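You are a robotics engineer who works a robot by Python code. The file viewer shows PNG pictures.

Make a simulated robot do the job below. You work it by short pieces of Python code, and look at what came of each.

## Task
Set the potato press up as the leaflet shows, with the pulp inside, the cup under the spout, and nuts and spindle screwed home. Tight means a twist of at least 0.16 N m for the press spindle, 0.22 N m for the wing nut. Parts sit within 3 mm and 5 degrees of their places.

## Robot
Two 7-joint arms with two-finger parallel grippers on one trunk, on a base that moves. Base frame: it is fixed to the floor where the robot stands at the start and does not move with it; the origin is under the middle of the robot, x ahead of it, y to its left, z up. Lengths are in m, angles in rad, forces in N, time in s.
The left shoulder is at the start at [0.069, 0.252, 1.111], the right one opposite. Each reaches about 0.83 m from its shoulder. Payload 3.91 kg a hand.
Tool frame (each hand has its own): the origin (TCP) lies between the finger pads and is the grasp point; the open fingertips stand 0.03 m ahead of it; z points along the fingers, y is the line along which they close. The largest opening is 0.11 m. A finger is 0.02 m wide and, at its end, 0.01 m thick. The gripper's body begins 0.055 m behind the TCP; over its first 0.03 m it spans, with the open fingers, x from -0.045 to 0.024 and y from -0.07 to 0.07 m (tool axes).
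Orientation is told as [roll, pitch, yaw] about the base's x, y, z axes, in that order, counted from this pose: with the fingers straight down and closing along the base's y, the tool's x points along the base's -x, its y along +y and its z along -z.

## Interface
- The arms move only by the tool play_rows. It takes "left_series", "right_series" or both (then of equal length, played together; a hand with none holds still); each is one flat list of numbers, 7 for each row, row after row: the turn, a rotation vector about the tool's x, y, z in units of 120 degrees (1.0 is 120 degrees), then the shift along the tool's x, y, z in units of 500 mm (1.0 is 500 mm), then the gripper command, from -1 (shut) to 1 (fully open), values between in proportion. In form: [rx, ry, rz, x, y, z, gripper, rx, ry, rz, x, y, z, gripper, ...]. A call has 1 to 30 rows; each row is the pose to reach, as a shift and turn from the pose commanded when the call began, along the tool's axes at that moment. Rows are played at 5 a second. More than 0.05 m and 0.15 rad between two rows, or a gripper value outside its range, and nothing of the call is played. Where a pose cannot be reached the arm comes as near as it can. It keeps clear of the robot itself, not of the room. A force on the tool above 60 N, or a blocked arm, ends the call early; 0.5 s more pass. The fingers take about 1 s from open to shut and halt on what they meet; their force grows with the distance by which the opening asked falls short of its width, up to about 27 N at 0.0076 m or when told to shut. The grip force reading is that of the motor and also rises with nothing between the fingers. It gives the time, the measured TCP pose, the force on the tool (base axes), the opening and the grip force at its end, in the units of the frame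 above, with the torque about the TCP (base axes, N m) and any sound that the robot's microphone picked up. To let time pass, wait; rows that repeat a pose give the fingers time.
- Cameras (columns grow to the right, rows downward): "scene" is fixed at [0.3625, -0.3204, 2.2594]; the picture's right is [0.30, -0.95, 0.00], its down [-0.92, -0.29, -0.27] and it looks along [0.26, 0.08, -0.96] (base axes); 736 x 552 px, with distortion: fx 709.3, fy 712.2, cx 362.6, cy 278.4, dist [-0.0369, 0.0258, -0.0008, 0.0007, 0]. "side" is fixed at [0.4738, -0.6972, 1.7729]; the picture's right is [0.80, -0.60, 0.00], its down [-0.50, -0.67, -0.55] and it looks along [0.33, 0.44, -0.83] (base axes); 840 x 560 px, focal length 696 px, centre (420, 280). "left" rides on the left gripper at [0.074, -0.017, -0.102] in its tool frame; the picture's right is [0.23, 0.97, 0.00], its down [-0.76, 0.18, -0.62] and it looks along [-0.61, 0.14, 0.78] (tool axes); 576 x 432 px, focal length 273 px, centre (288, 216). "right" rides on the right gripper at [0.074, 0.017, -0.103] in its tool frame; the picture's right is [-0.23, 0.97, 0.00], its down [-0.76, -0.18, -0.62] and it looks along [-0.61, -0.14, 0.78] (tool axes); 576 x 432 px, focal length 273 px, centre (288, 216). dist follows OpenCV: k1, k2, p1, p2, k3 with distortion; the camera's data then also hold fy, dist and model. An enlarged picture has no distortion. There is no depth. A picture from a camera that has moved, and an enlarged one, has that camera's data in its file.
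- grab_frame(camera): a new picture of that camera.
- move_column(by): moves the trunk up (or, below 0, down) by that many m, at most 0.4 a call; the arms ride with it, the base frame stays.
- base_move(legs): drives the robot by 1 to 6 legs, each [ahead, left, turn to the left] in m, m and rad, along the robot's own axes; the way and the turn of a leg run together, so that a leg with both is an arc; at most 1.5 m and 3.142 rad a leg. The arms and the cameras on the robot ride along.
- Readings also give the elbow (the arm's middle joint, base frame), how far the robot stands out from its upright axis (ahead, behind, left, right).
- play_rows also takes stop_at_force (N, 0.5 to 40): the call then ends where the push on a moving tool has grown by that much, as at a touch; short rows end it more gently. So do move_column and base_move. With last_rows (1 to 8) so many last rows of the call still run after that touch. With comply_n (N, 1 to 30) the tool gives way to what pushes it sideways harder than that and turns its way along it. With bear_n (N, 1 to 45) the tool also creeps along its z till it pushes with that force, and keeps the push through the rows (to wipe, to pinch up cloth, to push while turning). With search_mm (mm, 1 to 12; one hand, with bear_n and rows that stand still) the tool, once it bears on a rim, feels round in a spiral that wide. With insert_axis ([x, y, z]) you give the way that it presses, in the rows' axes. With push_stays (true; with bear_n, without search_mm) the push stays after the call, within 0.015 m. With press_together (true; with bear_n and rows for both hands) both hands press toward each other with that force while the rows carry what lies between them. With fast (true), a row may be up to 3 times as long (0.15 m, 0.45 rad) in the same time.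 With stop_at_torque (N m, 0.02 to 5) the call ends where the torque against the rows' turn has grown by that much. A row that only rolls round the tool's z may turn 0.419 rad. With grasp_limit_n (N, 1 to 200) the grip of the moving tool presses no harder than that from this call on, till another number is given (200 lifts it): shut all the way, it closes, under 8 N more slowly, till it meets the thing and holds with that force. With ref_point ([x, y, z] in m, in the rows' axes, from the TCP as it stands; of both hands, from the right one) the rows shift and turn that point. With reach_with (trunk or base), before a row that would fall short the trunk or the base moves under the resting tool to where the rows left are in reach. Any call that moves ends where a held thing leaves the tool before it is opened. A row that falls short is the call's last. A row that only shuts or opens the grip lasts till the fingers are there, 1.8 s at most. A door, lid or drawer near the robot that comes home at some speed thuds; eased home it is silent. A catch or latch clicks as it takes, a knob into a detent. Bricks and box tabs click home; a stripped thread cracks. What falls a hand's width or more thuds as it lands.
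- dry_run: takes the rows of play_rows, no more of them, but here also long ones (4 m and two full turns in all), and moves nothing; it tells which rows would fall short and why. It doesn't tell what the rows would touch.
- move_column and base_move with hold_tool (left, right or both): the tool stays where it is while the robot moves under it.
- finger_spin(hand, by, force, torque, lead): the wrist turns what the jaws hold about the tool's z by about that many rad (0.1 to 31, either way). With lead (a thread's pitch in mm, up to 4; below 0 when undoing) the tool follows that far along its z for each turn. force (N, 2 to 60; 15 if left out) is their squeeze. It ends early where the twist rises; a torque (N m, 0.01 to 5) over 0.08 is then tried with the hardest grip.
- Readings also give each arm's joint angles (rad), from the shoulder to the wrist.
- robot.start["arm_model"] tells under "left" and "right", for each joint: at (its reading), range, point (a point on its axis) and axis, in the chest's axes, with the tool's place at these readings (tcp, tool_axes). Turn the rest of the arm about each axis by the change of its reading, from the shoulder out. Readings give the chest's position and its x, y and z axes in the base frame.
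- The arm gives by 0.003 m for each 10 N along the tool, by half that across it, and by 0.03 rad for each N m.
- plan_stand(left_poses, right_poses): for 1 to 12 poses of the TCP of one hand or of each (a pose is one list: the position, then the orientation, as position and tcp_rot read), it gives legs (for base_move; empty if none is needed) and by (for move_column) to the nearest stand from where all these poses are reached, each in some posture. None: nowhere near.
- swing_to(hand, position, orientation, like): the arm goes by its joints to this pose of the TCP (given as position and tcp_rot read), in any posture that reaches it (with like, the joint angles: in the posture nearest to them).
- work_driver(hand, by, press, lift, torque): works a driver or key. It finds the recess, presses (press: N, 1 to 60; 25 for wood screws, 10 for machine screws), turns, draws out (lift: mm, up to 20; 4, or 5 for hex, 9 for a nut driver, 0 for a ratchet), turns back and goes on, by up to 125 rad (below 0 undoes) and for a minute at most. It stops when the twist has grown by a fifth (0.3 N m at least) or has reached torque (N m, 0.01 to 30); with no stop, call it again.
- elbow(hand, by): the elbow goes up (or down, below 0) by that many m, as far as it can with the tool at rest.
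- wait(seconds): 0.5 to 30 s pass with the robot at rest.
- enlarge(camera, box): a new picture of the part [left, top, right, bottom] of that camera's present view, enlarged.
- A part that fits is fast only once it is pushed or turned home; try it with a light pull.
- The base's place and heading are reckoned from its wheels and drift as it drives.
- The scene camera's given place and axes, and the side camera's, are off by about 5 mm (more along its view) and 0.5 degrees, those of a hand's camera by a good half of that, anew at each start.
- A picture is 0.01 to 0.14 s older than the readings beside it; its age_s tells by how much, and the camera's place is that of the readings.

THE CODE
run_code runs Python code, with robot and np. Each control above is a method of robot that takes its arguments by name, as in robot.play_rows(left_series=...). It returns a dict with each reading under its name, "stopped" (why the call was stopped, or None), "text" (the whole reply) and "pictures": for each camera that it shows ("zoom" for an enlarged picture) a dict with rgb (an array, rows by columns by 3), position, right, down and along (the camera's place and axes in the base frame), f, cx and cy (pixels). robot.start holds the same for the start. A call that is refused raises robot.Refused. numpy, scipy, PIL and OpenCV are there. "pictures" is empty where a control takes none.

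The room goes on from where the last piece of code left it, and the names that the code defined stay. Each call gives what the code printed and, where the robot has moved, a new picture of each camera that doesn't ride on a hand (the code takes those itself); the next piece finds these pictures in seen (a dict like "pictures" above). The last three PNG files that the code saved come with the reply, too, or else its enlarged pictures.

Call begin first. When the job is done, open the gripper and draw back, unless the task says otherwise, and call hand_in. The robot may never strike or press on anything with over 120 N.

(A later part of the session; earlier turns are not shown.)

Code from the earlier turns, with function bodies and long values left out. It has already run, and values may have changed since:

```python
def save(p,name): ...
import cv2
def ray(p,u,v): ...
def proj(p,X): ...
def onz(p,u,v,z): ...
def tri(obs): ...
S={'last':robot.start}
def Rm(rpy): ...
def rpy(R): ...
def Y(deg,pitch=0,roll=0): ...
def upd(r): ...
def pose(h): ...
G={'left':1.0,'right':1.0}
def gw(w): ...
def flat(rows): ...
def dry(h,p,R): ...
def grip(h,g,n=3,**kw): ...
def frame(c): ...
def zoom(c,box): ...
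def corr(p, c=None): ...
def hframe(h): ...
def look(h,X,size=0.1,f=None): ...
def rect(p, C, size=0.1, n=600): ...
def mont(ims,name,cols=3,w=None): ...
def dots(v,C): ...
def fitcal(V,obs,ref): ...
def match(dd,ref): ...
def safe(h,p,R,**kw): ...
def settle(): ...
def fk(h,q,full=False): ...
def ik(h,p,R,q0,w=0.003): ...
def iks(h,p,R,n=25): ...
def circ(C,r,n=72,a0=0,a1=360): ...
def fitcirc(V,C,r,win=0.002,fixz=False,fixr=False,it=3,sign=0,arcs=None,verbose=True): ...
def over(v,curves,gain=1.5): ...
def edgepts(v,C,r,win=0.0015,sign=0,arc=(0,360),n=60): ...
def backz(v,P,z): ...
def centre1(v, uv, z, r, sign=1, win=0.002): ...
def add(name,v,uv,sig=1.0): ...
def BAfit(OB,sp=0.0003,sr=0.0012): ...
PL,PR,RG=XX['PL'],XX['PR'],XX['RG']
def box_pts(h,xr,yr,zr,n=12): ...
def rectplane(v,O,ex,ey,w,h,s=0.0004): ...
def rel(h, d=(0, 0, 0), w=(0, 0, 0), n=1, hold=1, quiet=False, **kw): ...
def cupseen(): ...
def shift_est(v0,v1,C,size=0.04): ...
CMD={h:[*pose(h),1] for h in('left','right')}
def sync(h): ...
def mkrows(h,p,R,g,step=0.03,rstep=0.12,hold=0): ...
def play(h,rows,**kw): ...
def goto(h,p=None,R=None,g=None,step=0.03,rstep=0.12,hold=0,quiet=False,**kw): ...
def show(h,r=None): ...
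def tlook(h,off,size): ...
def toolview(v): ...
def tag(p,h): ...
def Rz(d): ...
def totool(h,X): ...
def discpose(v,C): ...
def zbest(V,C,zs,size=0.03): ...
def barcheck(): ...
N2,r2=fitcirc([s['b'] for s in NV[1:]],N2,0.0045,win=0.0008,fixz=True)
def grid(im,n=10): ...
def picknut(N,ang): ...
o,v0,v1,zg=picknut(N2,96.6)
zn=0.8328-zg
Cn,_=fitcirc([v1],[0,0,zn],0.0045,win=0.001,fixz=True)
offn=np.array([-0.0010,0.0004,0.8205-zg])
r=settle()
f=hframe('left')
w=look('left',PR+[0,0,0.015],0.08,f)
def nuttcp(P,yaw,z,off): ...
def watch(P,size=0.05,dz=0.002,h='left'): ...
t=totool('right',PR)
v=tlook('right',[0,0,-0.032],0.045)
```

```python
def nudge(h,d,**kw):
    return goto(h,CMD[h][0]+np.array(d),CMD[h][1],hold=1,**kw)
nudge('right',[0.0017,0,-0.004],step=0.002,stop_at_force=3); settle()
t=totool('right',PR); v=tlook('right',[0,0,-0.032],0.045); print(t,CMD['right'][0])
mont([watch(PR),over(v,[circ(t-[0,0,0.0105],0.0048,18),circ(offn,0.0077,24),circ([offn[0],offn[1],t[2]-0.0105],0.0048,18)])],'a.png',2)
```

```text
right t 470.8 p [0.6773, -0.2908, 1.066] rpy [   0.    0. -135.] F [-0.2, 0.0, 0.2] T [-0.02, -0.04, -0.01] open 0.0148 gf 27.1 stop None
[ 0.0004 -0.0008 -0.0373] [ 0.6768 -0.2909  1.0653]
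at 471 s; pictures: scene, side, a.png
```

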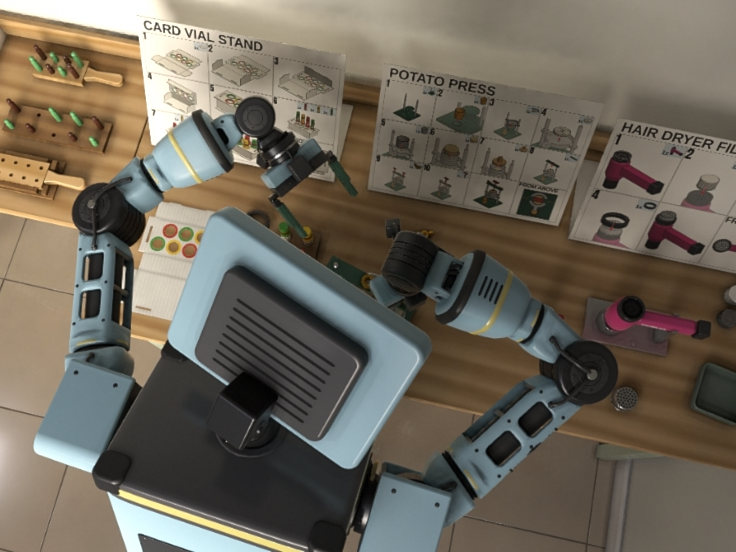

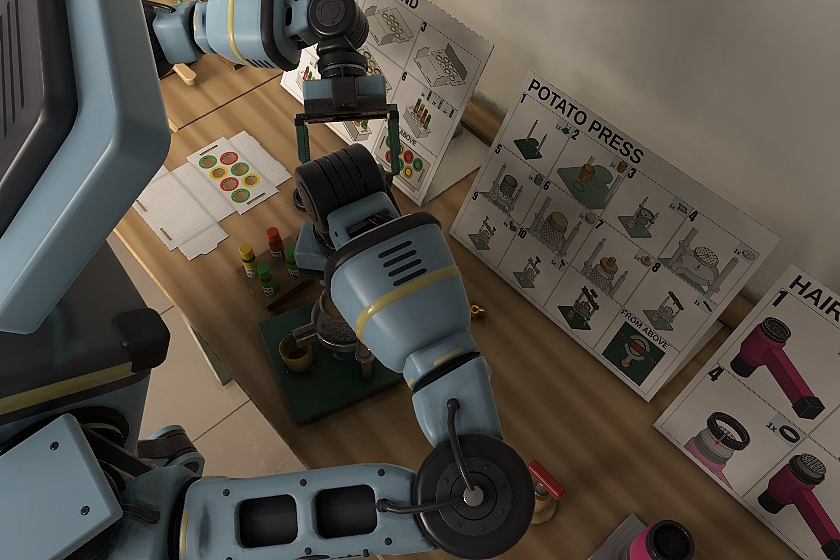

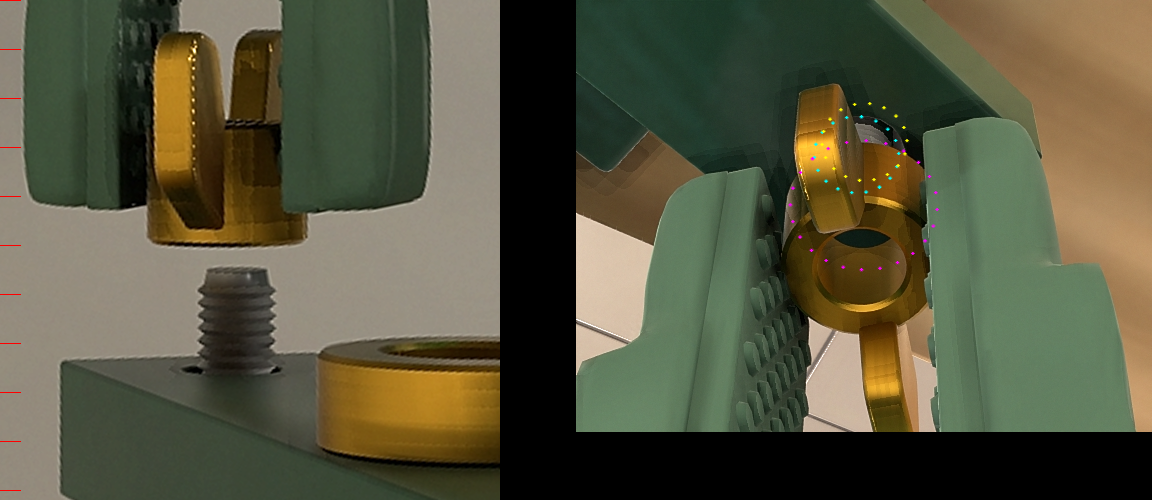

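```python
r=goto('right',[0.6757,-0.2912,1.055],Y(225),step=0.001,hold=1,stop_at_force=3); r=settle(); show('right'); print(r['right_mean force'])
t=totool('right',PR); v=tlook('right',[0,0,-0.032],0.045); print(t,CMD['right'][0])
mont([watch(PR),over(v,[circ(offn,0.0077,24)])],'a.png',2)
```

```text
right t 473.9 p [0.6774, -0.2913, 1.0569] rpy [   0.     0.1 -135. ] F [0.2, -0.5, 0.9] T [0.03, -0.06, -0.01] open 0.0148 gf 27.0 stop stopped in row 10 (right hand): the force on the tool changed by as much as was asked; the commanded pose now lies on the row's line, as far along as the tool got
right t 474.4 p [0.6774, -0.2913, 1.0569] rpy [   0.     0.1 -135. ] F [0.4, -1.1, 0.7] T [0.03, -0.01, 0.03] open 0.0148 gf 26.6 stop None
[-0.38, -0.54, 0.28]
[ 0.0001 -0.0013 -0.0281] [ 0.6774 -0.2913  1.0569]
at 474 s; pictures: scene, side, a.png
```

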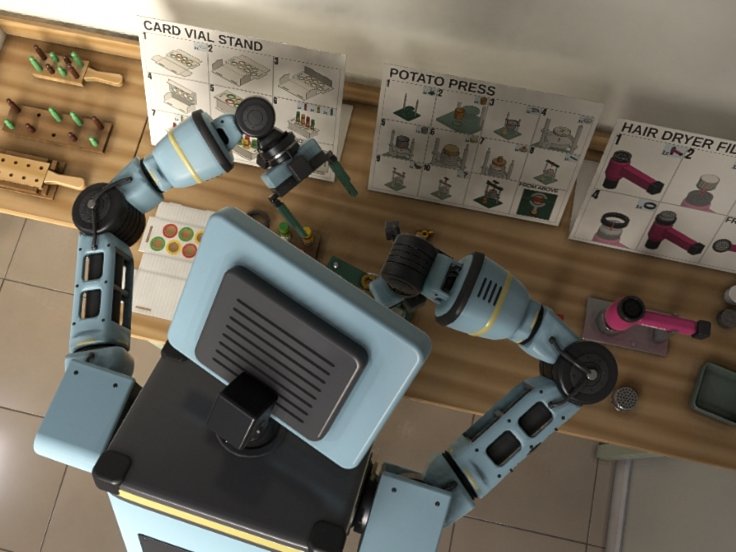

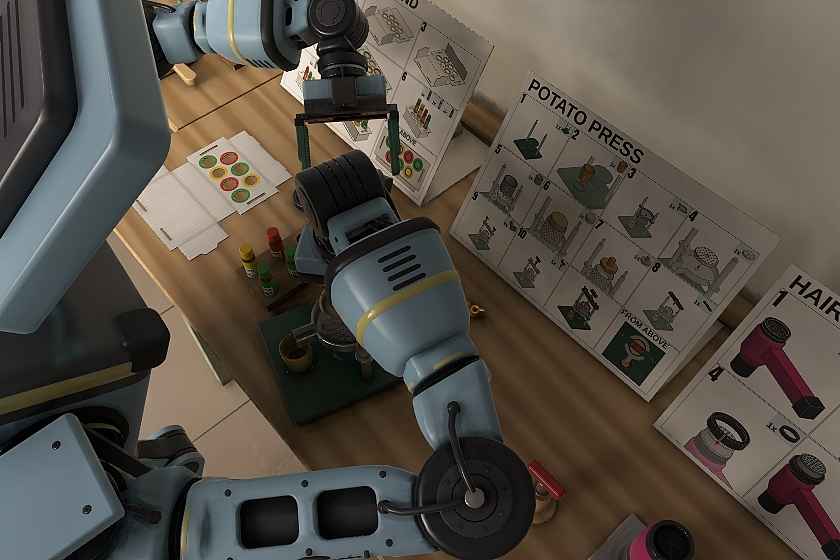

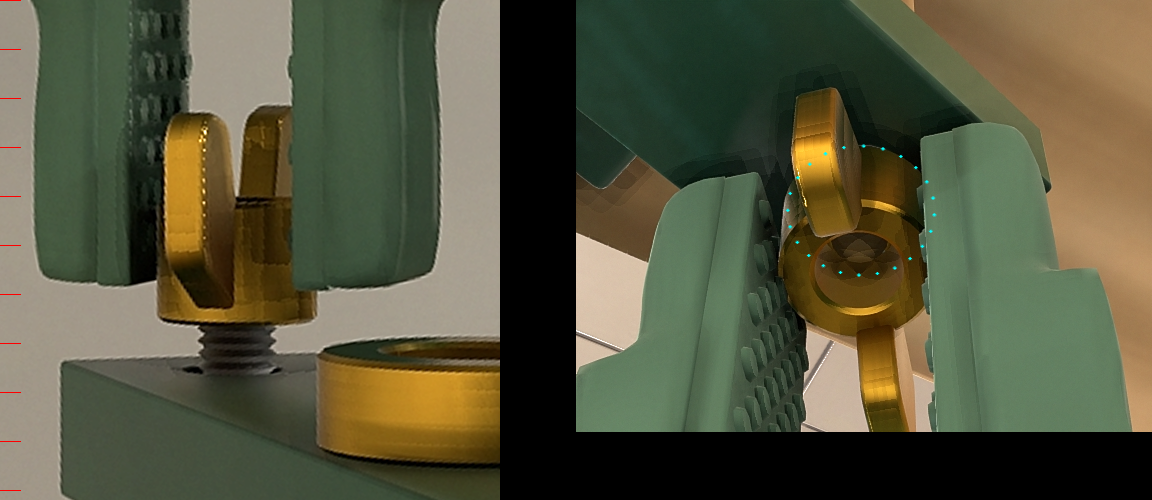

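```python
def roll(h,deg,dz=0,rs=0.2,hold=1,**kw):
    n=int(np.ceil(abs(np.radians(deg))/rs)); a=deg/120
    rows=[[0,0,a*i/n,0,0,dz*i/n/0.5,G[h]] for i in range(1,n+1)]; rows+=[rows[-1]]*hold
    r=play(h,rows,**kw); show(h); return r
ims=[]
for k in range(2):
    r=roll('right',150,bear_n=4,stop_at_torque=0.15,ref_point=[0.001,0.0004,0.027]); ims.append(watch(PR))
    if k==0: print(r['text'])
    if r['stopped']: break
print(r['right_joint angles'])
mont(ims,'a.png',2)
```

```text
right t 477.6 p [0.6771, -0.29, 1.0567] rpy [ 0.2  0.2 74.7] F [-3.2, -2.2, 2.7] T [0.02, 0.0, 0.03] open 0.0148 gf 27.6 stop None
time_s: 477.6
left_position: [0.7964, -0.1012, 1.0647]
left_tcp_rot: [-0.004, -1.047, -2.106]
left_contact_force: [0.4, 0.8, -0.5]
left_torque: [-0.01, 0.04, -0.02]
left_opening: 0.1096
left_grasp_force: 0.0
left_joint angles: [1.92, 0.478, -1.319, 1.286, 2.429, -1.45, -1.306]
left_elbow: [0.642, 0.2335, 1.1162]
right_position: [0.6771, -0.29, 1.0567]
right_tcp_rot: [0.003, 0.004, 1.304]
right_contact_force: [-3.2, -2.2, 2.7]
right_torque: [0.02, 0.0, 0.03]
right_opening: 0.0148
right_grasp_force: 27.6
right_joint angles: [2.222, 0.686, -1.445, 2.091, 1.827, -1.71, 0.131]
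right_elbow: [0.6083, -0.5839, 1.1984]
right joints allow a turn about the tool's z of: [2.967, -3.142]
trunk travel left (down, up): [-0.404, 0.11]
robot x, y, heading: [0.2748, -0.1473, 0.003]
stands out: [0.669, 0.289, 0.455, 0.506]
chest position: [0.3192, -0.1461, 1.1512]
chest axes: [[0.8962, 0.0028, -0.4437], [-0.0031, 1.0, 0.0001], [0.4437, 0.0013, 0.8962]]
right t 481.0 p [0.6752, -0.2909, 1.0557] rpy [  0.1  -0.1 -75.1] F [0.7, -0.8, 5.8] T [-0.03, 0.05, 0.02] open 0.0148 gf 26.7 stop None
[2.334, 0.698, -1.574, 2.098, 1.866, -1.62, 2.721]
at 481 s; pictures: scene, side, a.png
```

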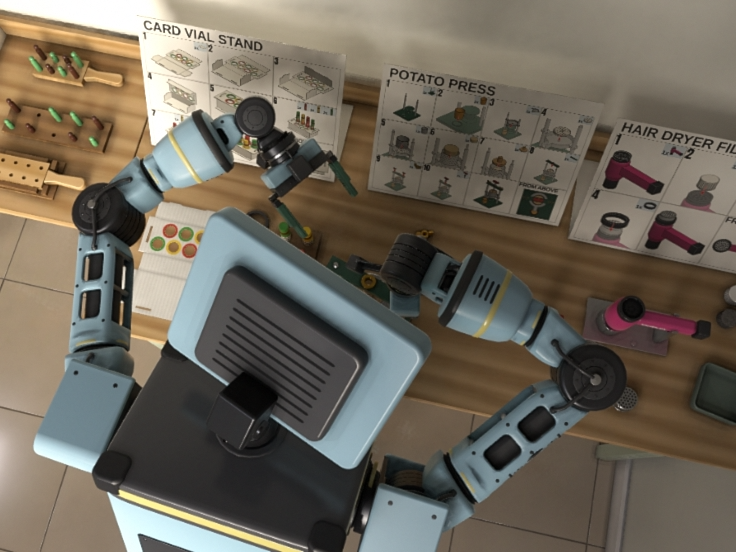

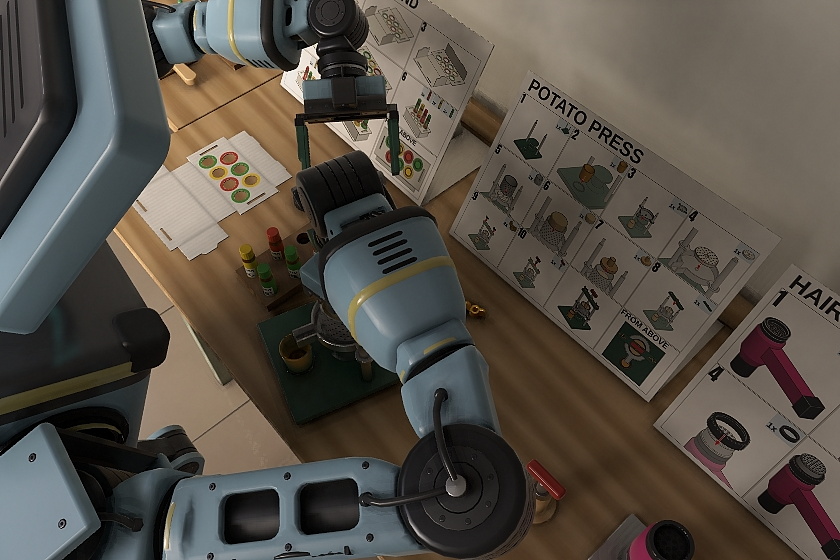

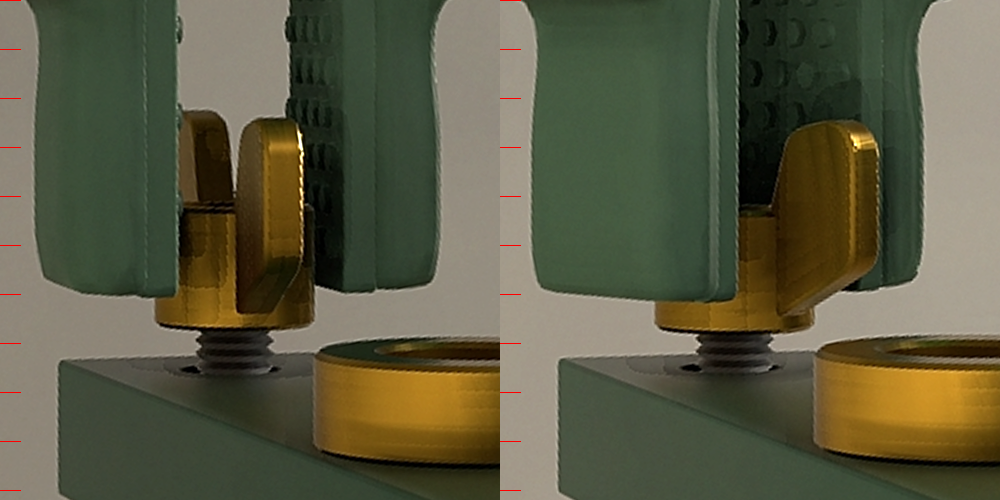

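```python
def yaw_of(h): return np.degrees(rpy(pose(h)[1])[2])
def rewind(h,P,yaw_to,deg,z,wopen):
    # open, then roll back by deg (counter-clockwise), ending centred on P at height z
    G[h]=gw(wopen); play(h,[[0]*6+[G[h]]]*2); sync(h)
    n=3
    for i in range(1,n+1):
        r=goto(h,[P[0],P[1],z],Y(yaw_to-deg*(n-i)/n),rstep=0.145,hold=1 if i==n else 0,quiet=True)
        if r['stopped']: return r
    return r
def stroke(h,P,y0,z,deg=180,wopen=0.05,rs=0.2,tq=0.12,bear=3):
    r=rewind(h,P,y0,180,z,wopen)
    if r['stopped']: return r
    r=grip(h,-1,n=3)
    return roll(h,deg,rs=rs,bear_n=bear,stop_at_torque=tq)
ims=[]; z=1.0557; PRn=np.array([0.6765,-0.2906,PR[2]])
for k in range(2):
    r=stroke('right',PRn,105,z); z-=0.000625; ims.append(watch(PR))
    if r['stopped']: break
v=tlook('right',[0,0,-0.025],0.05)
mont(ims+[over(v,[])],'a.png',3)
```

```text
right t 489.4 p [0.6767, -0.292, 1.0536] rpy [ -0.1  -0.1 104.9] F [0.8, 0.1, 0.2] T [-0.01, 0.01, -0.02] open 0.0149 gf 26.5 stop None
right t 493.0 p [0.6767, -0.2877, 1.0536] rpy [  0.2   0.3 -75. ] F [-1.0, 4.1, 3.0] T [0.11, 0.05, 0.03] open 0.0149 gf 27.0 stop None
right t 502.0 p [0.6768, -0.2912, 1.0544] rpy [  0.1   0.2 104.9] F [-0.4, 0.2, -0.1] T [0.02, -0.01, 0.0] open 0.0149 gf 26.5 stop None
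right t 505.7 p [0.6778, -0.2909, 1.0533] rpy [ -0.1  -0.2 -75.4] F [-0.3, 3.1, 4.6] T [0.09, 0.02, -0.02] open 0.0142 gf 27.3 stop None
at 506 s; pictures: scene, side, a.png
```

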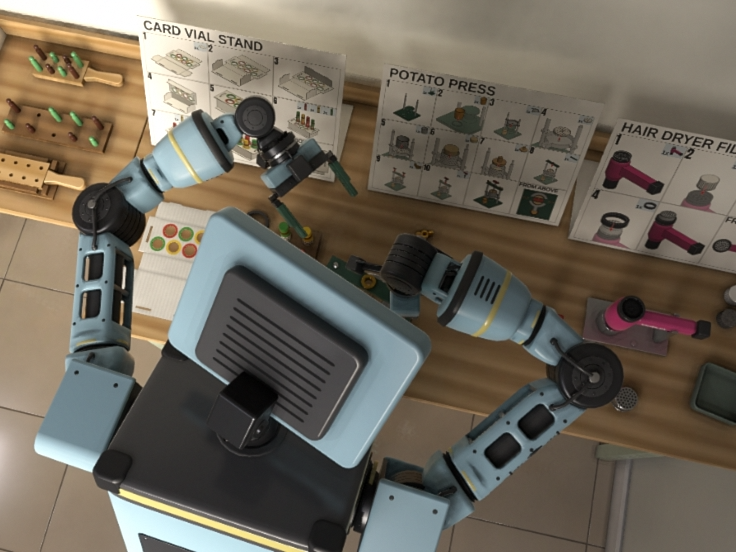

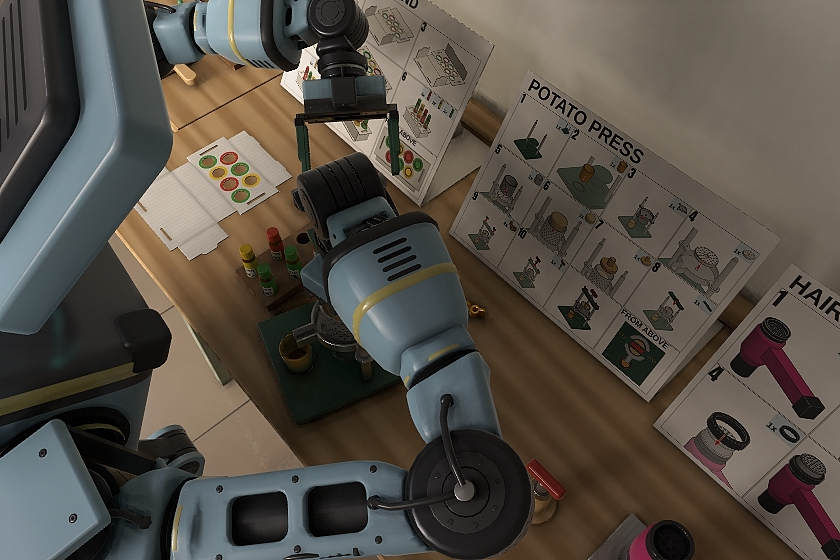

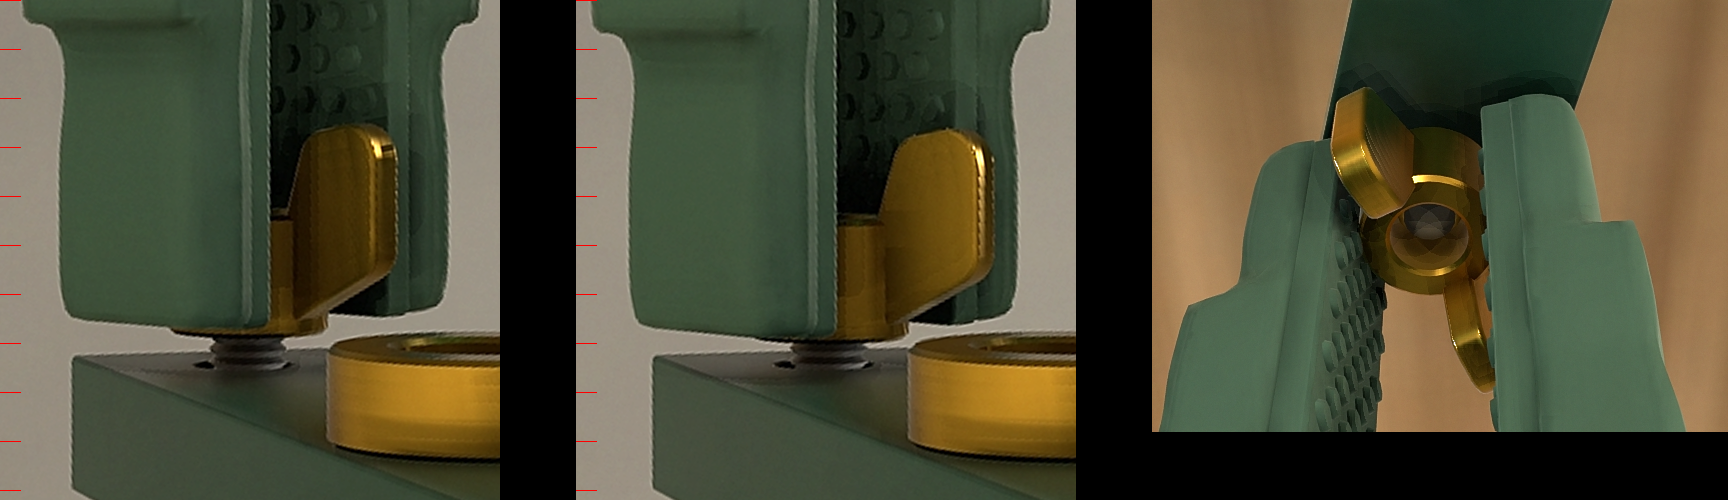

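```python
def stroke(h,P,y0,z,deg=180,wopen=0.05,rs=0.2,tq=0.12,lead=1.25,back=180,rp=0.027):
    r=rewind(h,P,y0,back,z,wopen)
    if r['stopped']: return r
    r=grip(h,-1,n=3)
    t=totool(h,P)*0.6
    return roll(h,deg,dz=lead*1e-3*deg/360,rs=rs,stop_at_torque=tq,ref_point=[float(-t[0]),float(t[1]),rp])
ims=[]
for k in range(2):
    r=stroke('right',PRn,110,1.0555); ims.append(watch(PR))
    if r['stopped']: break
v=tlook('right',[0,0,-0.025],0.05)
mont(ims+[over(v,[])],'a.png',3)
```

```text
right t 514.7 p [0.676, -0.2918, 1.0532] rpy [ -0.1  -0.1 110. ] F [4.1, 1.8, 0.1] T [0.0, -0.05, -0.05] open 0.0144 gf 26.6 stop None
right t 518.7 p [0.6751, -0.2897, 1.0529] rpy [ -0.1   0.1 -69.9] F [-0.5, -0.2, -2.3] T [0.04, -0.04, -0.02] open 0.0143 gf 27.1 stop None
right t 527.5 p [0.676, -0.2904, 1.0548] rpy [ -0.2   0.1 110. ] F [1.6, 0.7, 0.3] T [0.01, -0.05, -0.02] open 0.0139 gf 27.1 stop None
right t 531.4 p [0.6767, -0.2896, 1.0548] rpy [  0.1   0.1 -70.2] F [-0.8, 4.2, -0.4] T [0.07, 0.1, 0.04] open 0.0139 gf 26.7 stop None
at 531 s; pictures: scene, side, a.png
```

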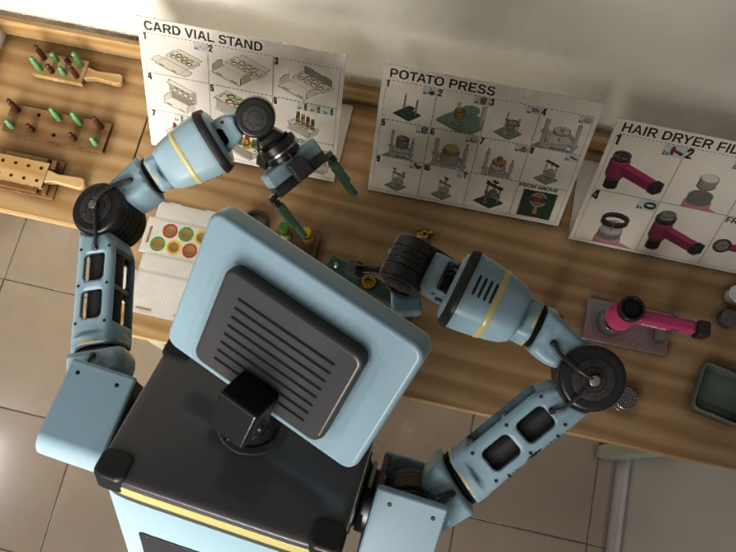

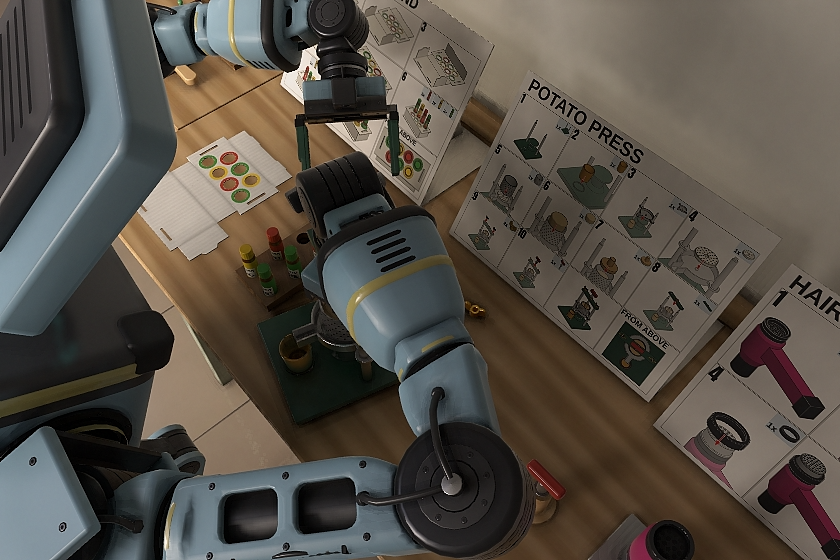

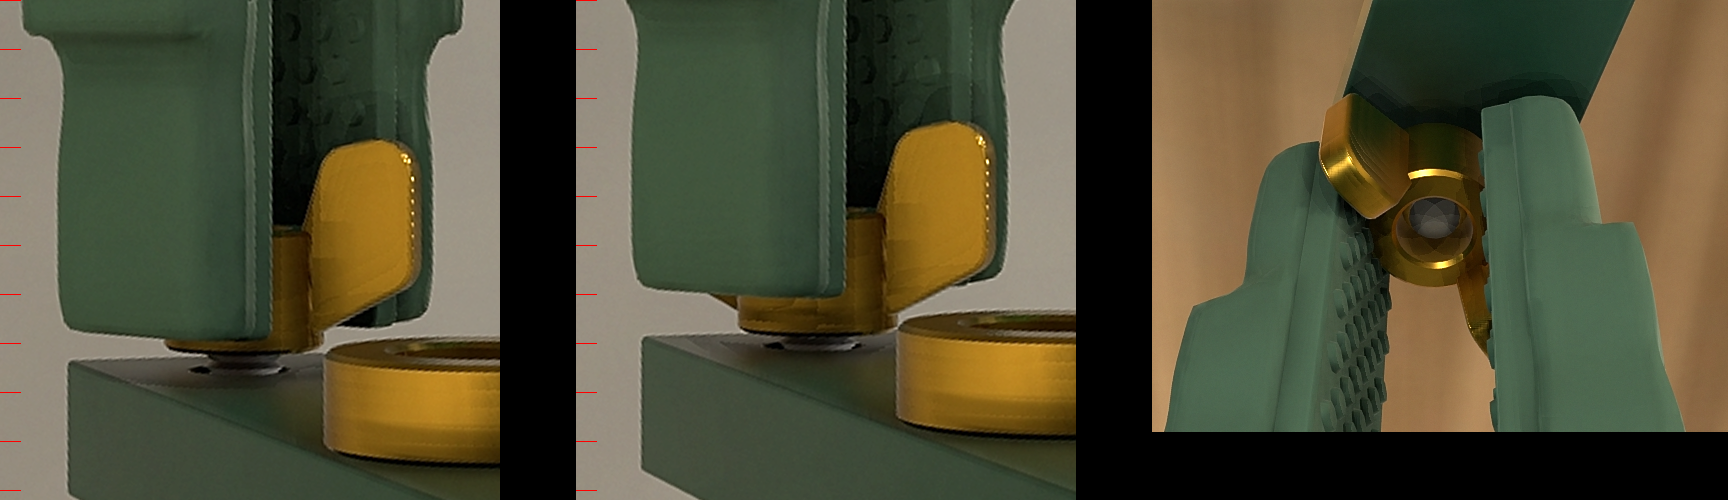

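```python
def rewind(h,P,yaw_to,deg,z,wopen):
    G[h]=gw(wopen); play(h,[[0]*6+[G[h]]]*2); sync(h)
    y=yaw_of(h); deg=(yaw_to-y)%360; n=int(np.ceil(deg/100))
    for i in range(1,n+1):
        r=goto(h,[P[0],P[1],z],Y(y+deg*i/n),rstep=0.145,hold=1 if i==n else 0,quiet=True)
        if r['stopped']: return r
    return r
r=stroke('right',PRn,128,1.0545,deg=180,rs=0.12); ims=[watch(PR,0.03,-0.006)]
v=tlook('right',[0,0,-0.025],0.05)
mont(ims+[over(v,[])],'a.png',2)
```

```text
right t 539.8 p [0.6771, -0.2909, 1.0536] rpy [  0.2  -0.1 127.9] F [1.2, 0.2, 0.1] T [0.02, -0.02, -0.03] open 0.0148 gf 26.6 stop None
right t 545.6 p [0.6767, -0.2903, 1.0524] rpy [  0.    0.3 -52. ] F [-3.2, 1.7, -0.2] T [-0.01, 0.08, 0.03] open 0.014 gf 27.1 stop None
at 546 s; pictures: scene, side, a.png
```

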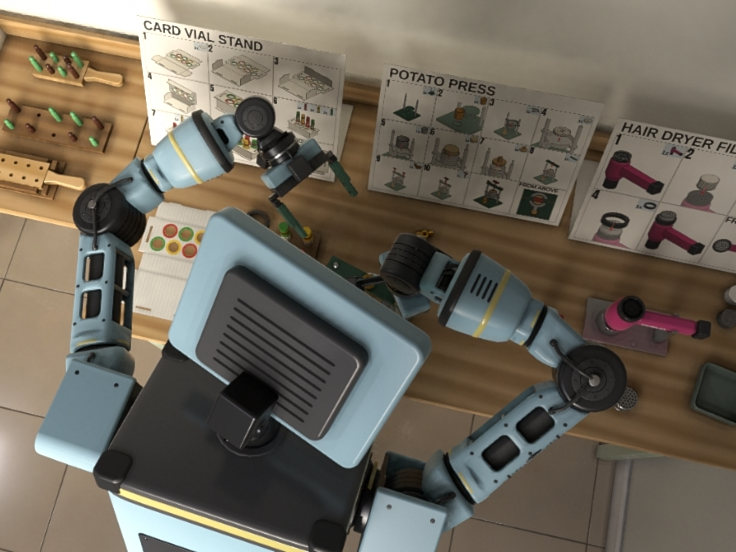

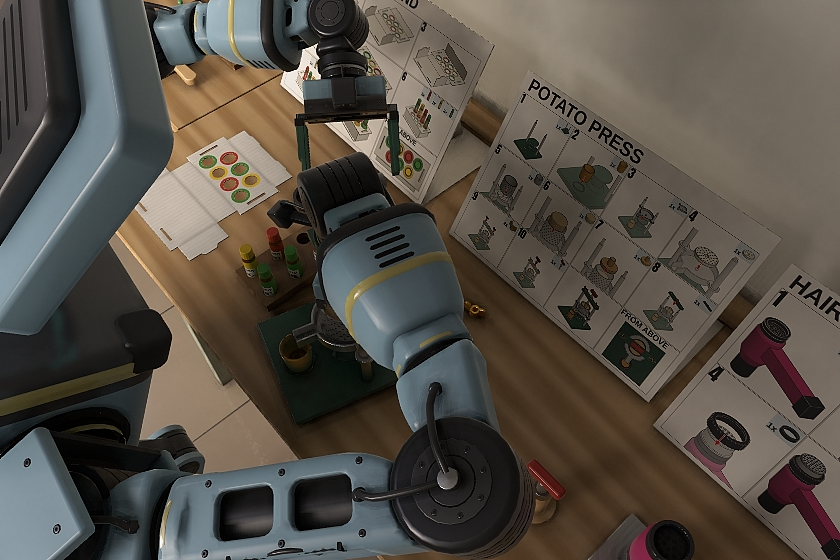

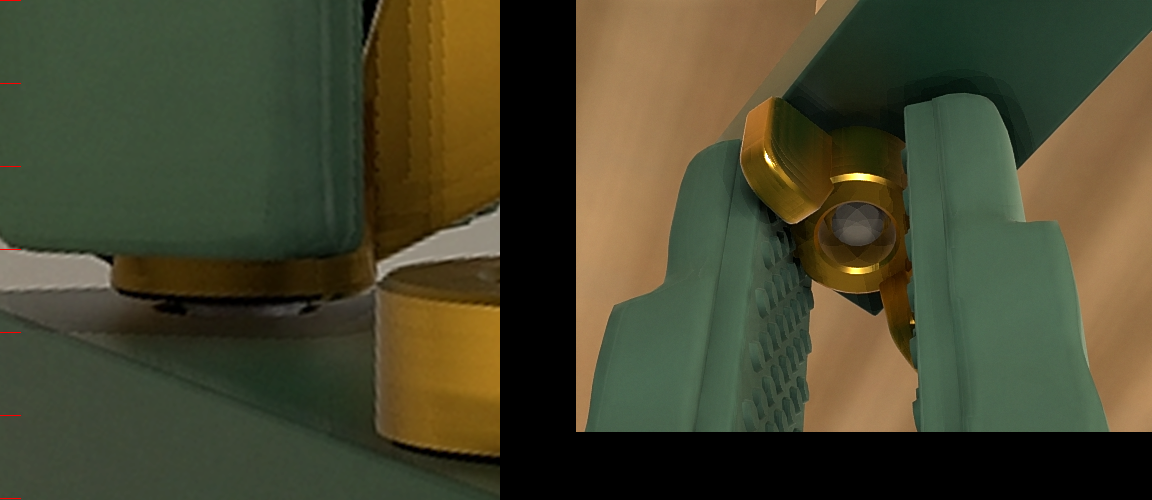

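```python
def slowturn(h,P,deg,rs=0.06,tq=0.15,lead=1.25,rp=0.027,t=None):
    done=0
    if t is None: t=totool(h,P)*0.6
    while done<deg-1e-6:
        d=min(deg-done,np.degrees(rs*29)-0.01)
        r=roll(h,d,dz=lead*1e-3*d/360,rs=rs,stop_at_torque=tq,ref_point=[float(-t[0]),float(t[1]),rp]); done+=d
        if r['stopped'] or abs(r[h+'_torque'][2])>tq: break
    return r
rewind('right',PRn,145,180,1.0538,0.05); grip('right',-1,n=3)
r=slowturn('right',PRn,198)
ims=[watch(PR,0.03,-0.006)]; v=tlook('right',[0,0,-0.025],0.05)
mont(ims+[over(v,[])],'a.png',2)
```

```text
right t 553.4 p [0.6748, -0.2904, 1.0548] rpy [ -0.1  -0.1 145.1] F [1.7, 2.1, 0.3] T [0.04, -0.05, 0.0] open 0.0147 gf 26.1 stop None
right t 559.6 p [0.6775, -0.2892, 1.0548] rpy [ 0.  -0.3 45. ] F [3.0, 1.3, 0.9] T [0.04, -0.01, 0.04] open 0.0137 gf 27.3 stop None
right t 565.6 p [0.6776, -0.291, 1.0553] rpy [  0.1   0.1 -52.8] F [1.2, -3.2, 3.3] T [-0.03, -0.01, 0.02] open 0.0137 gf 26.3 stop None
at 566 s; pictures: scene, side, a.png
```

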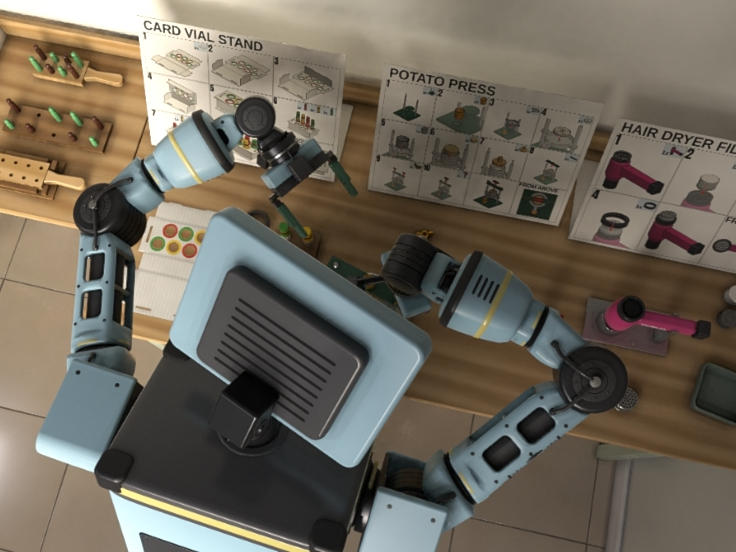

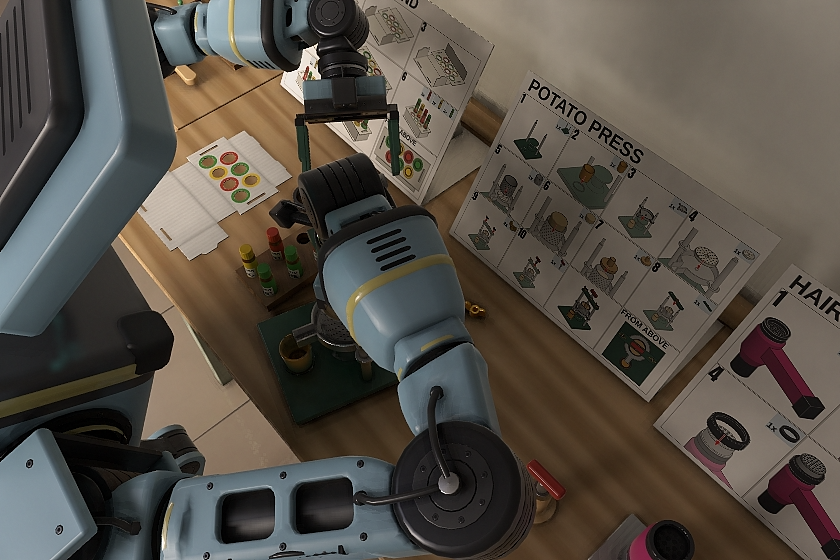

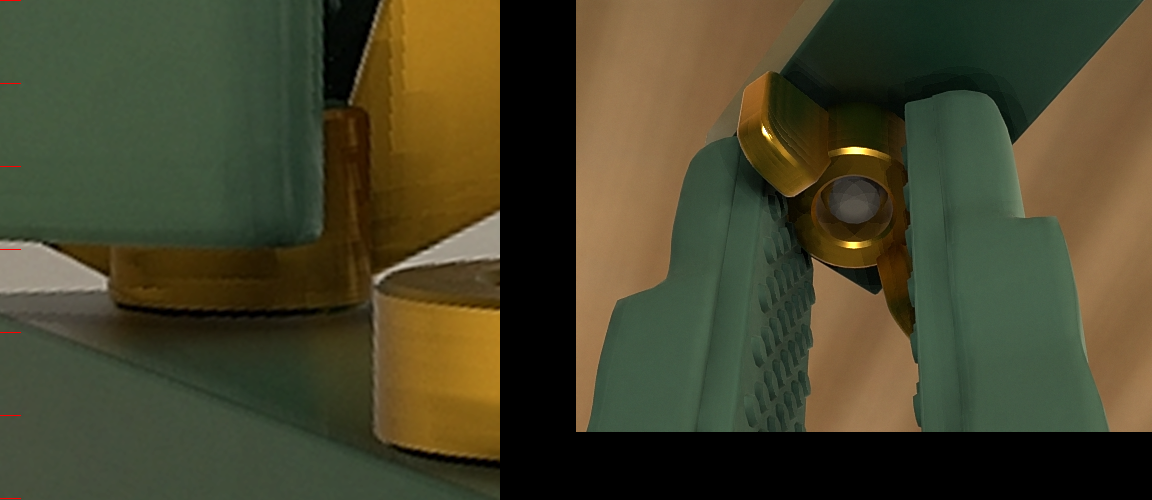

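```python
rewind('right',PRn,140,180,1.0530,0.05); grip('right',-1,n=3)
r=slowturn('right',PRn,140,rs=0.04,tq=0.15)
r=settle(); show('right')
ims=[watch(PR,0.03,-0.006)]; v=tlook('right',[0,0,-0.025],0.05)
mont(ims+[over(v,[])],'a.png',2)
```

```text
right t 574.0 p [0.6767, -0.291, 1.0536] rpy [ -0.1   0.  139.9] F [-1.7, -2.0, 0.2] T [-0.03, 0.04, 0.0] open 0.0149 gf 26.5 stop None
right t 580.3 p [0.6766, -0.2907, 1.0532] rpy [-0.3 -0.3 73.5] F [3.1, 1.0, 0.1] T [0.03, -0.06, 0.06] open 0.014 gf 27.2 stop None
right t 587.9 p [0.6767, -0.2911, 1.0529] rpy [ 0.2 -0.2  7. ] F [2.4, 0.5, 3.1] T [0.12, -0.1, 0.08] open 0.0141 gf 26.7 stop None
right t 589.8 p [0.6766, -0.291, 1.0529] rpy [-0.1 -0.5  0.1] F [4.2, -3.0, 0.3] T [0.0, -0.04, 0.09] open 0.0141 gf 26.0 stop None
right t 590.3 p [0.6766, -0.291, 1.0529] rpy [-0.1 -0.5  0.1] F [4.7, -3.6, 0.4] T [-0.11, -0.09, 0.11] open 0.0141 gf 27.0 stop None
at 590 s; pictures: scene, side, a.png
```

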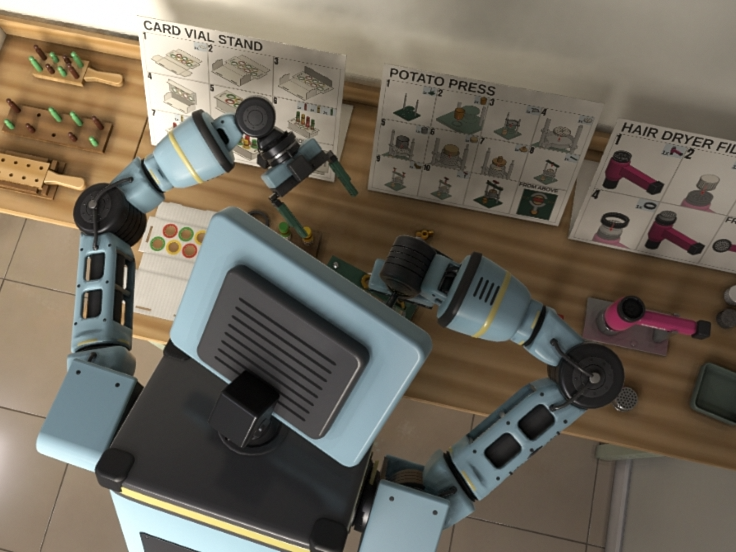

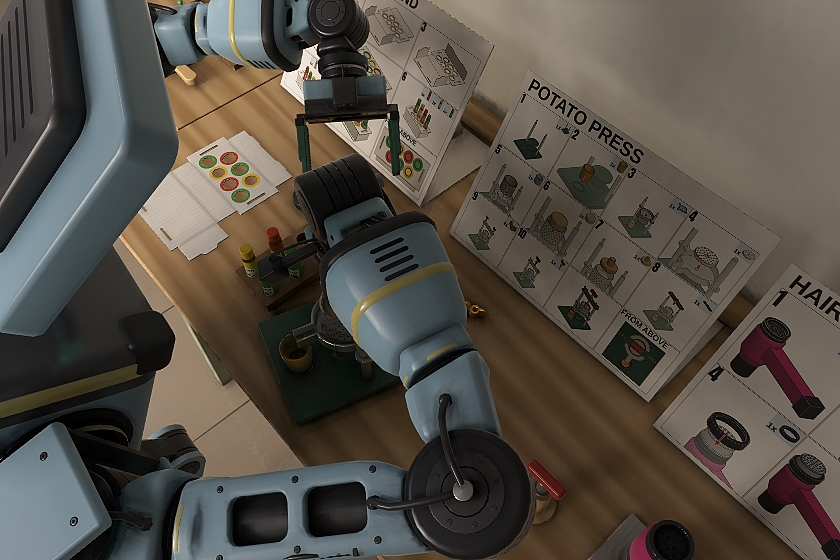

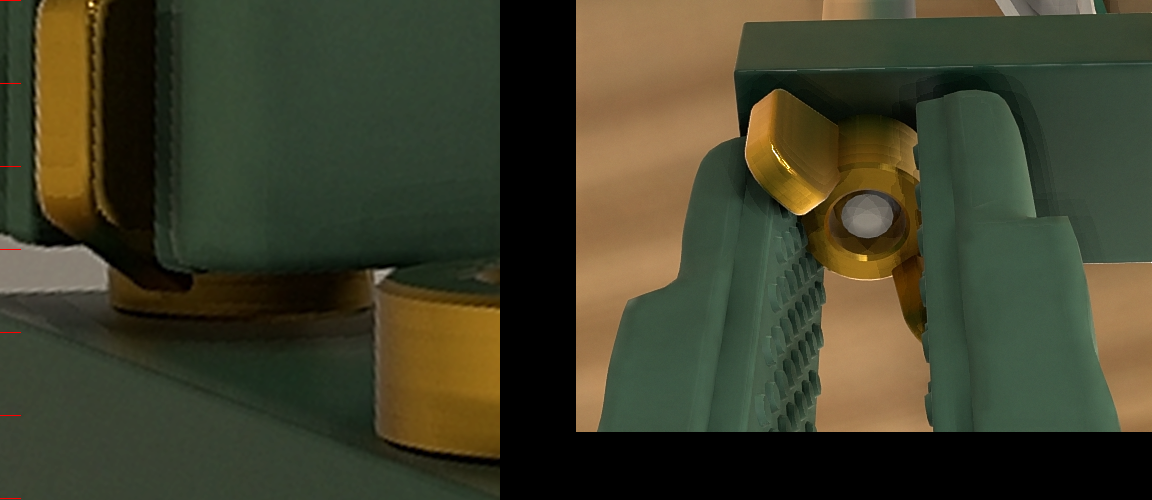

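```python
def tqz(h,n=4):
    T=[];F=[]
    for i in range(n):
        r=settle(); T.append(r[h+'_torque']); F.append(r[h+'_mean force'])
    return np.mean(T,0),np.mean(F,0)
def tighten(h,target,stepdeg=6,maxdeg=70,lead=1.25):
    done=0
    while done<maxdeg:
        r=roll(h,stepdeg,dz=lead*1e-3*stepdeg/360,rs=0.02,stop_at_torque=0.15); done+=stepdeg
        T,F=tqz(h); print('   yaw',round(yaw_of(h),1),'Tz',T[2].round(3),'F',F.round(1),'open',S['last'][h+'_opening'])
        if T[2]>=target: break
    return T[2]
tighten('right',0.29,6,66)
ims=[watch(PR,0.03,-0.006)]; v=tlook('right',[0,0,-0.025],0.05)
mont(ims+[over(v,[])],'a.png',2)
```

```text
right t 592.6 p [0.6766, -0.291, 1.0528] rpy [ 0.1 -0.6 -6.1] F [3.3, -1.7, 1.7] T [-0.01, -0.01, 0.14] open 0.0141 gf 26.6 stop None
   yaw -6.3 Tz 0.088 F [ 3.4 -1.4  0.8] open 0.0141
right t 597.3 p [0.6765, -0.2903, 1.0523] rpy [ -0.1  -0.5 -12. ] F [3.6, -0.9, 2.5] T [0.03, 0.0, 0.12] open 0.0141 gf 27.3 stop None
   yaw -12.0 Tz 0.082 F [ 3.7 -1.6  3.2] open 0.0141
right t 601.7 p [0.6766, -0.2904, 1.0523] rpy [  0.1  -0.2 -17.9] F [3.5, -2.0, 2.9] T [-0.12, -0.19, 0.17] open 0.0139 gf 27.4 stop None
   yaw -18.0 Tz 0.088 F [ 3.8 -1.6  3.1] open 0.0139
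right t 604.6 p [0.6764, -0.2903, 1.0523] rpy [  0.1  -0.3 -18.6] F [-0.5, -0.3, 0.5] T [-0.05, 0.01, 0.0] open 0.0138 gf 26.5 stop stopped in row 3 (right hand): the torque grew by the amount asked; the commanded pose is now the measured one
   yaw -18.5 Tz 0.025 F [0.1 0.2 0.1] open 0.0138
right t 607.5 p [0.6764, -0.2903, 1.0523] rpy [  0.1  -0.5 -19.1] F [0.6, 0.3, 0.5] T [-0.02, -0.01, -0.01] open 0.0138 gf 27.3 stop stopped in row 3 (right hand): the torque grew by the amount asked; the commanded pose is now the measured one
   yaw -19.1 Tz 0.028 F [-0.2  0.   0.1] open 0.0138
right t 610.4 p [0.6764, -0.2903, 1.0523] rpy [  0.2  -0.5 -19.6] F [-0.1, 0.3, -0.5] T [0.0, -0.01, 0.02] open 0.0138 gf 27.5 stop stopped in row 3 (right hand): the torque grew by the amount asked; the commanded pose is now the measured one
   yaw -19.5 Tz 0.008 F [-0.  -0.3  0. ] open 0.0138
right t 613.3 p [0.6764, -0.2903, 1.0523] rpy [  0.2  -0.5 -20. ] F [0.3, 0.1, 0.0] T [0.01, 0.02, -0.04] open 0.0138 gf 27.4 stop stopped in row 3 (right hand): the torque grew by the amount asked; the commanded pose is now the measured one
   yaw -19.8 Tz 0.005 F [-0.1  0.1  0.2] open 0.0138
right t 616.2 p [0.6764, -0.2903, 1.0523] rpy [  0.1  -0.4 -20.5] F [-0.7, 1.0, -0.1] T [0.0, 0.02, -0.03] open 0.0138 gf 26.9 stop stopped in row 3 (right hand): the torque grew by the amount asked; the commanded pose is now the measured one
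   yaw -20.4 Tz -0.008 F [-0.1  0.2  0.2] open 0.0138
right t 619.1 p [0.6763, -0.2903, 1.0523] rpy [  0.1  -0.5 -21. ] F [-0.3, 0.1, -0.6] T [-0.03, -0.03, -0.02] open 0.0138 gf 27.2 stop stopped in row 3 (right hand): the torque grew by the amount asked; the commanded pose is now the measured one
   yaw -20.9 Tz 0.005 F [-0.1  0.2 -0. ] open 0.0138
right t 622.0 p [0.6763, -0.2903, 1.0523] rpy [  0.1  -0.5 -21.3] F [-0.1, 0.2, -0.3] T [0.0, 0.02, -0.01] open 0.0138 gf 26.8 stop stopped in row 3 (right hand): the torque grew by the amount asked; the commanded pose is now the measured one
   yaw -21.3 Tz 0.01 F [-0.2  0.1 -0.1] open 0.0138
right t 624.9 p [0.6763, -0.2903, 1.0523] rpy [  0.3  -0.5 -21.9] F [0.6, 0.9, 0.2] T [-0.01, 0.03, -0.02] open 0.0138 gf 26.6 stop stopped in row 3 (right hand): the torque grew by the amount asked; the commanded pose is now the measured one
   yaw -21.8 Tz -0.002 F [ 0.2  0.4 -0.1] open 0.0142
at 627 s; pictures: scene, side, a.png
```

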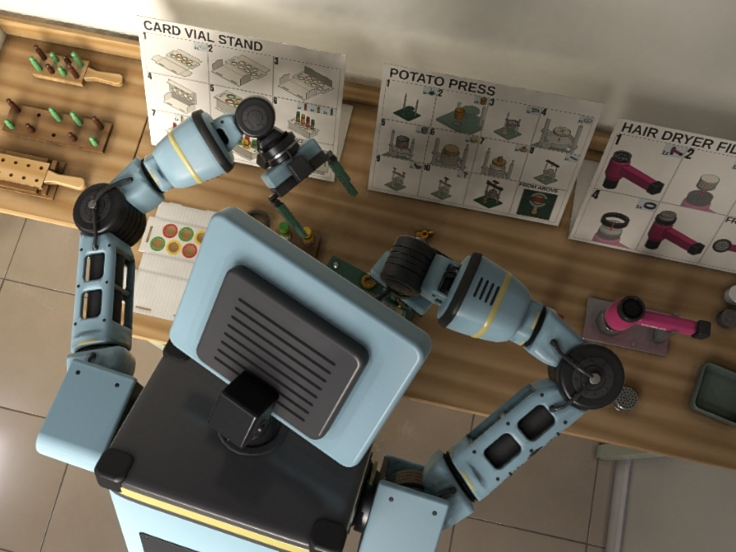

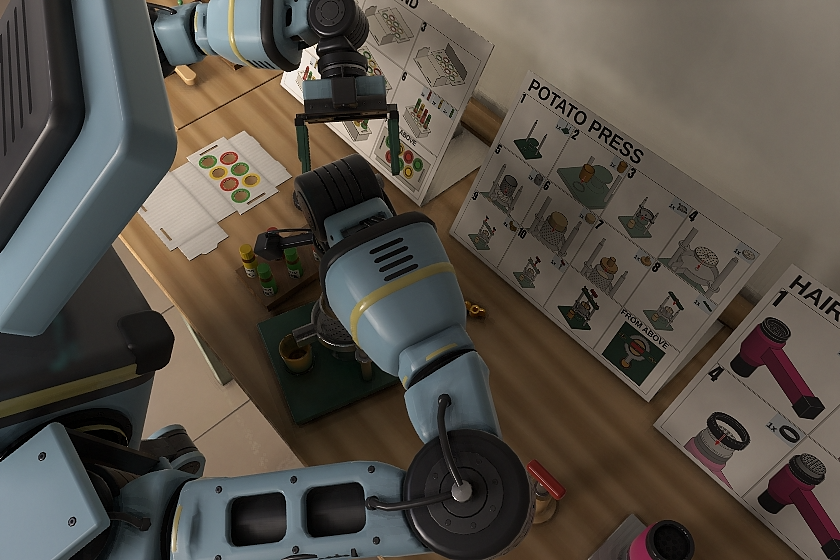

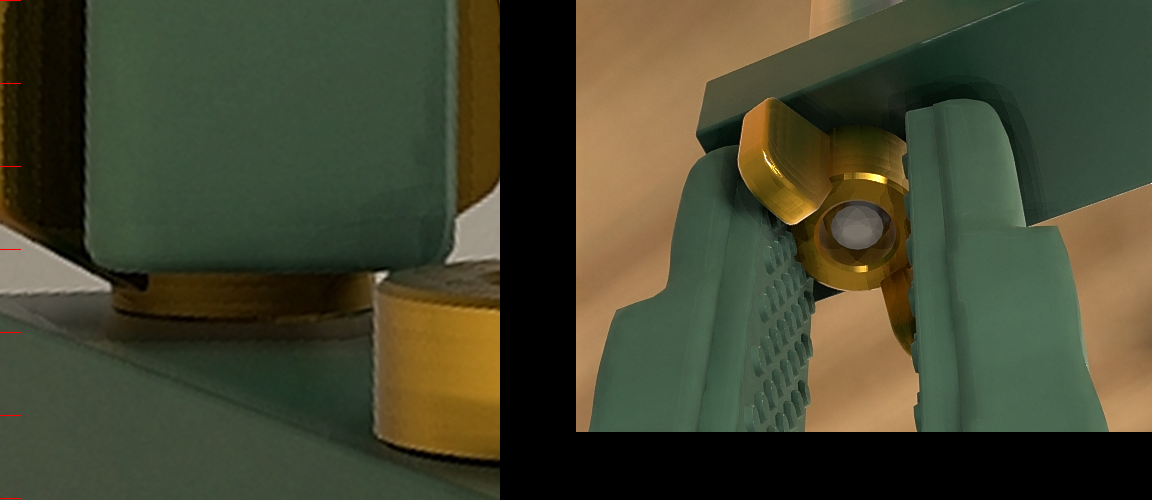

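```python
def tighten(h,target,stepdeg=1.0,maxdeg=20,n=3):
    done=0
    while done<maxdeg:
        rows=[[0,0,stepdeg/120*i/2,0,0,0,G[h]] for i in(1,2,2)]
        r=play(h,rows,stop_at_torque=0.3); done+=stepdeg; t0=r[h+'_torque'][2]
        T,F=tqz(h,n); print('   yaw',round(yaw_of(h),1),'T0',t0,'Tz',T[2].round(3),'F',F.round(1),'open',S['last'][h+'_opening'],r['stopped'],[l for l in r['text'].split('\n') if 'sound' in l.lower()])
        if T[2]>=target or r['stopped']: break
    return T[2]
tighten('right',0.29,1.0,14)
ims=[watch(PR,0.03,-0.006)]; v=tlook('right',[0,0,-0.025],0.05)
mont(ims+[over(v,[])],'a.png',2)
```

```text
yaw -22.8 T0 0.15 Tz 0.09 F [-0.   0.1  0.1] open 0.0143 None []
   yaw -23.8 T0 0.2 Tz 0.08 F [0.1 0.1 0.2] open 0.0143 None []
   yaw -24.6 T0 0.16 Tz 0.1 F [0.2 0.  0.1] open 0.0143 None []
   yaw -25.6 T0 0.19 Tz 0.093 F [-0.  -0.2  0.2] open 0.0143 None []
   yaw -26.4 T0 0.17 Tz 0.103 F [0.1 0.1 0. ] open 0.0143 None []
   yaw -27.5 T0 0.18 Tz 0.09 F [-0.1 -0.2  0.2] open 0.0143 None []
   yaw -28.6 T0 0.11 Tz 0.083 F [-0.3  0.1  0.1] open 0.0143 None []
   yaw -29.5 T0 0.17 Tz 0.107 F [ 0.  -0.3  0.3] open 0.0143 None []
   yaw -30.4 T0 0.17 Tz 0.12 F [ 0.2 -0.1  0.1] open 0.0143 None []
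   yaw -31.6 T0 0.22 Tz 0.137 F [-0.   0.1  0. ] open 0.0143 None []
   yaw -32.5 T0 0.19 Tz 0.117 F [-0.2 -0.   0. ] open 0.0143 None []
   yaw -33.5 T0 0.2 Tz 0.08 F [-0.   0.   0.2] open 0.0143 None []
   yaw -34.7 T0 0.11 Tz 0.083 F [-0.2 -0.2 -0. ] open 0.0143 None []
   yaw -35.5 T0 0.23 Tz 0.107 F [ 0.   0.1 -0.2] open 0.0143 None []
at 659 s; pictures: scene, side, a.png
```

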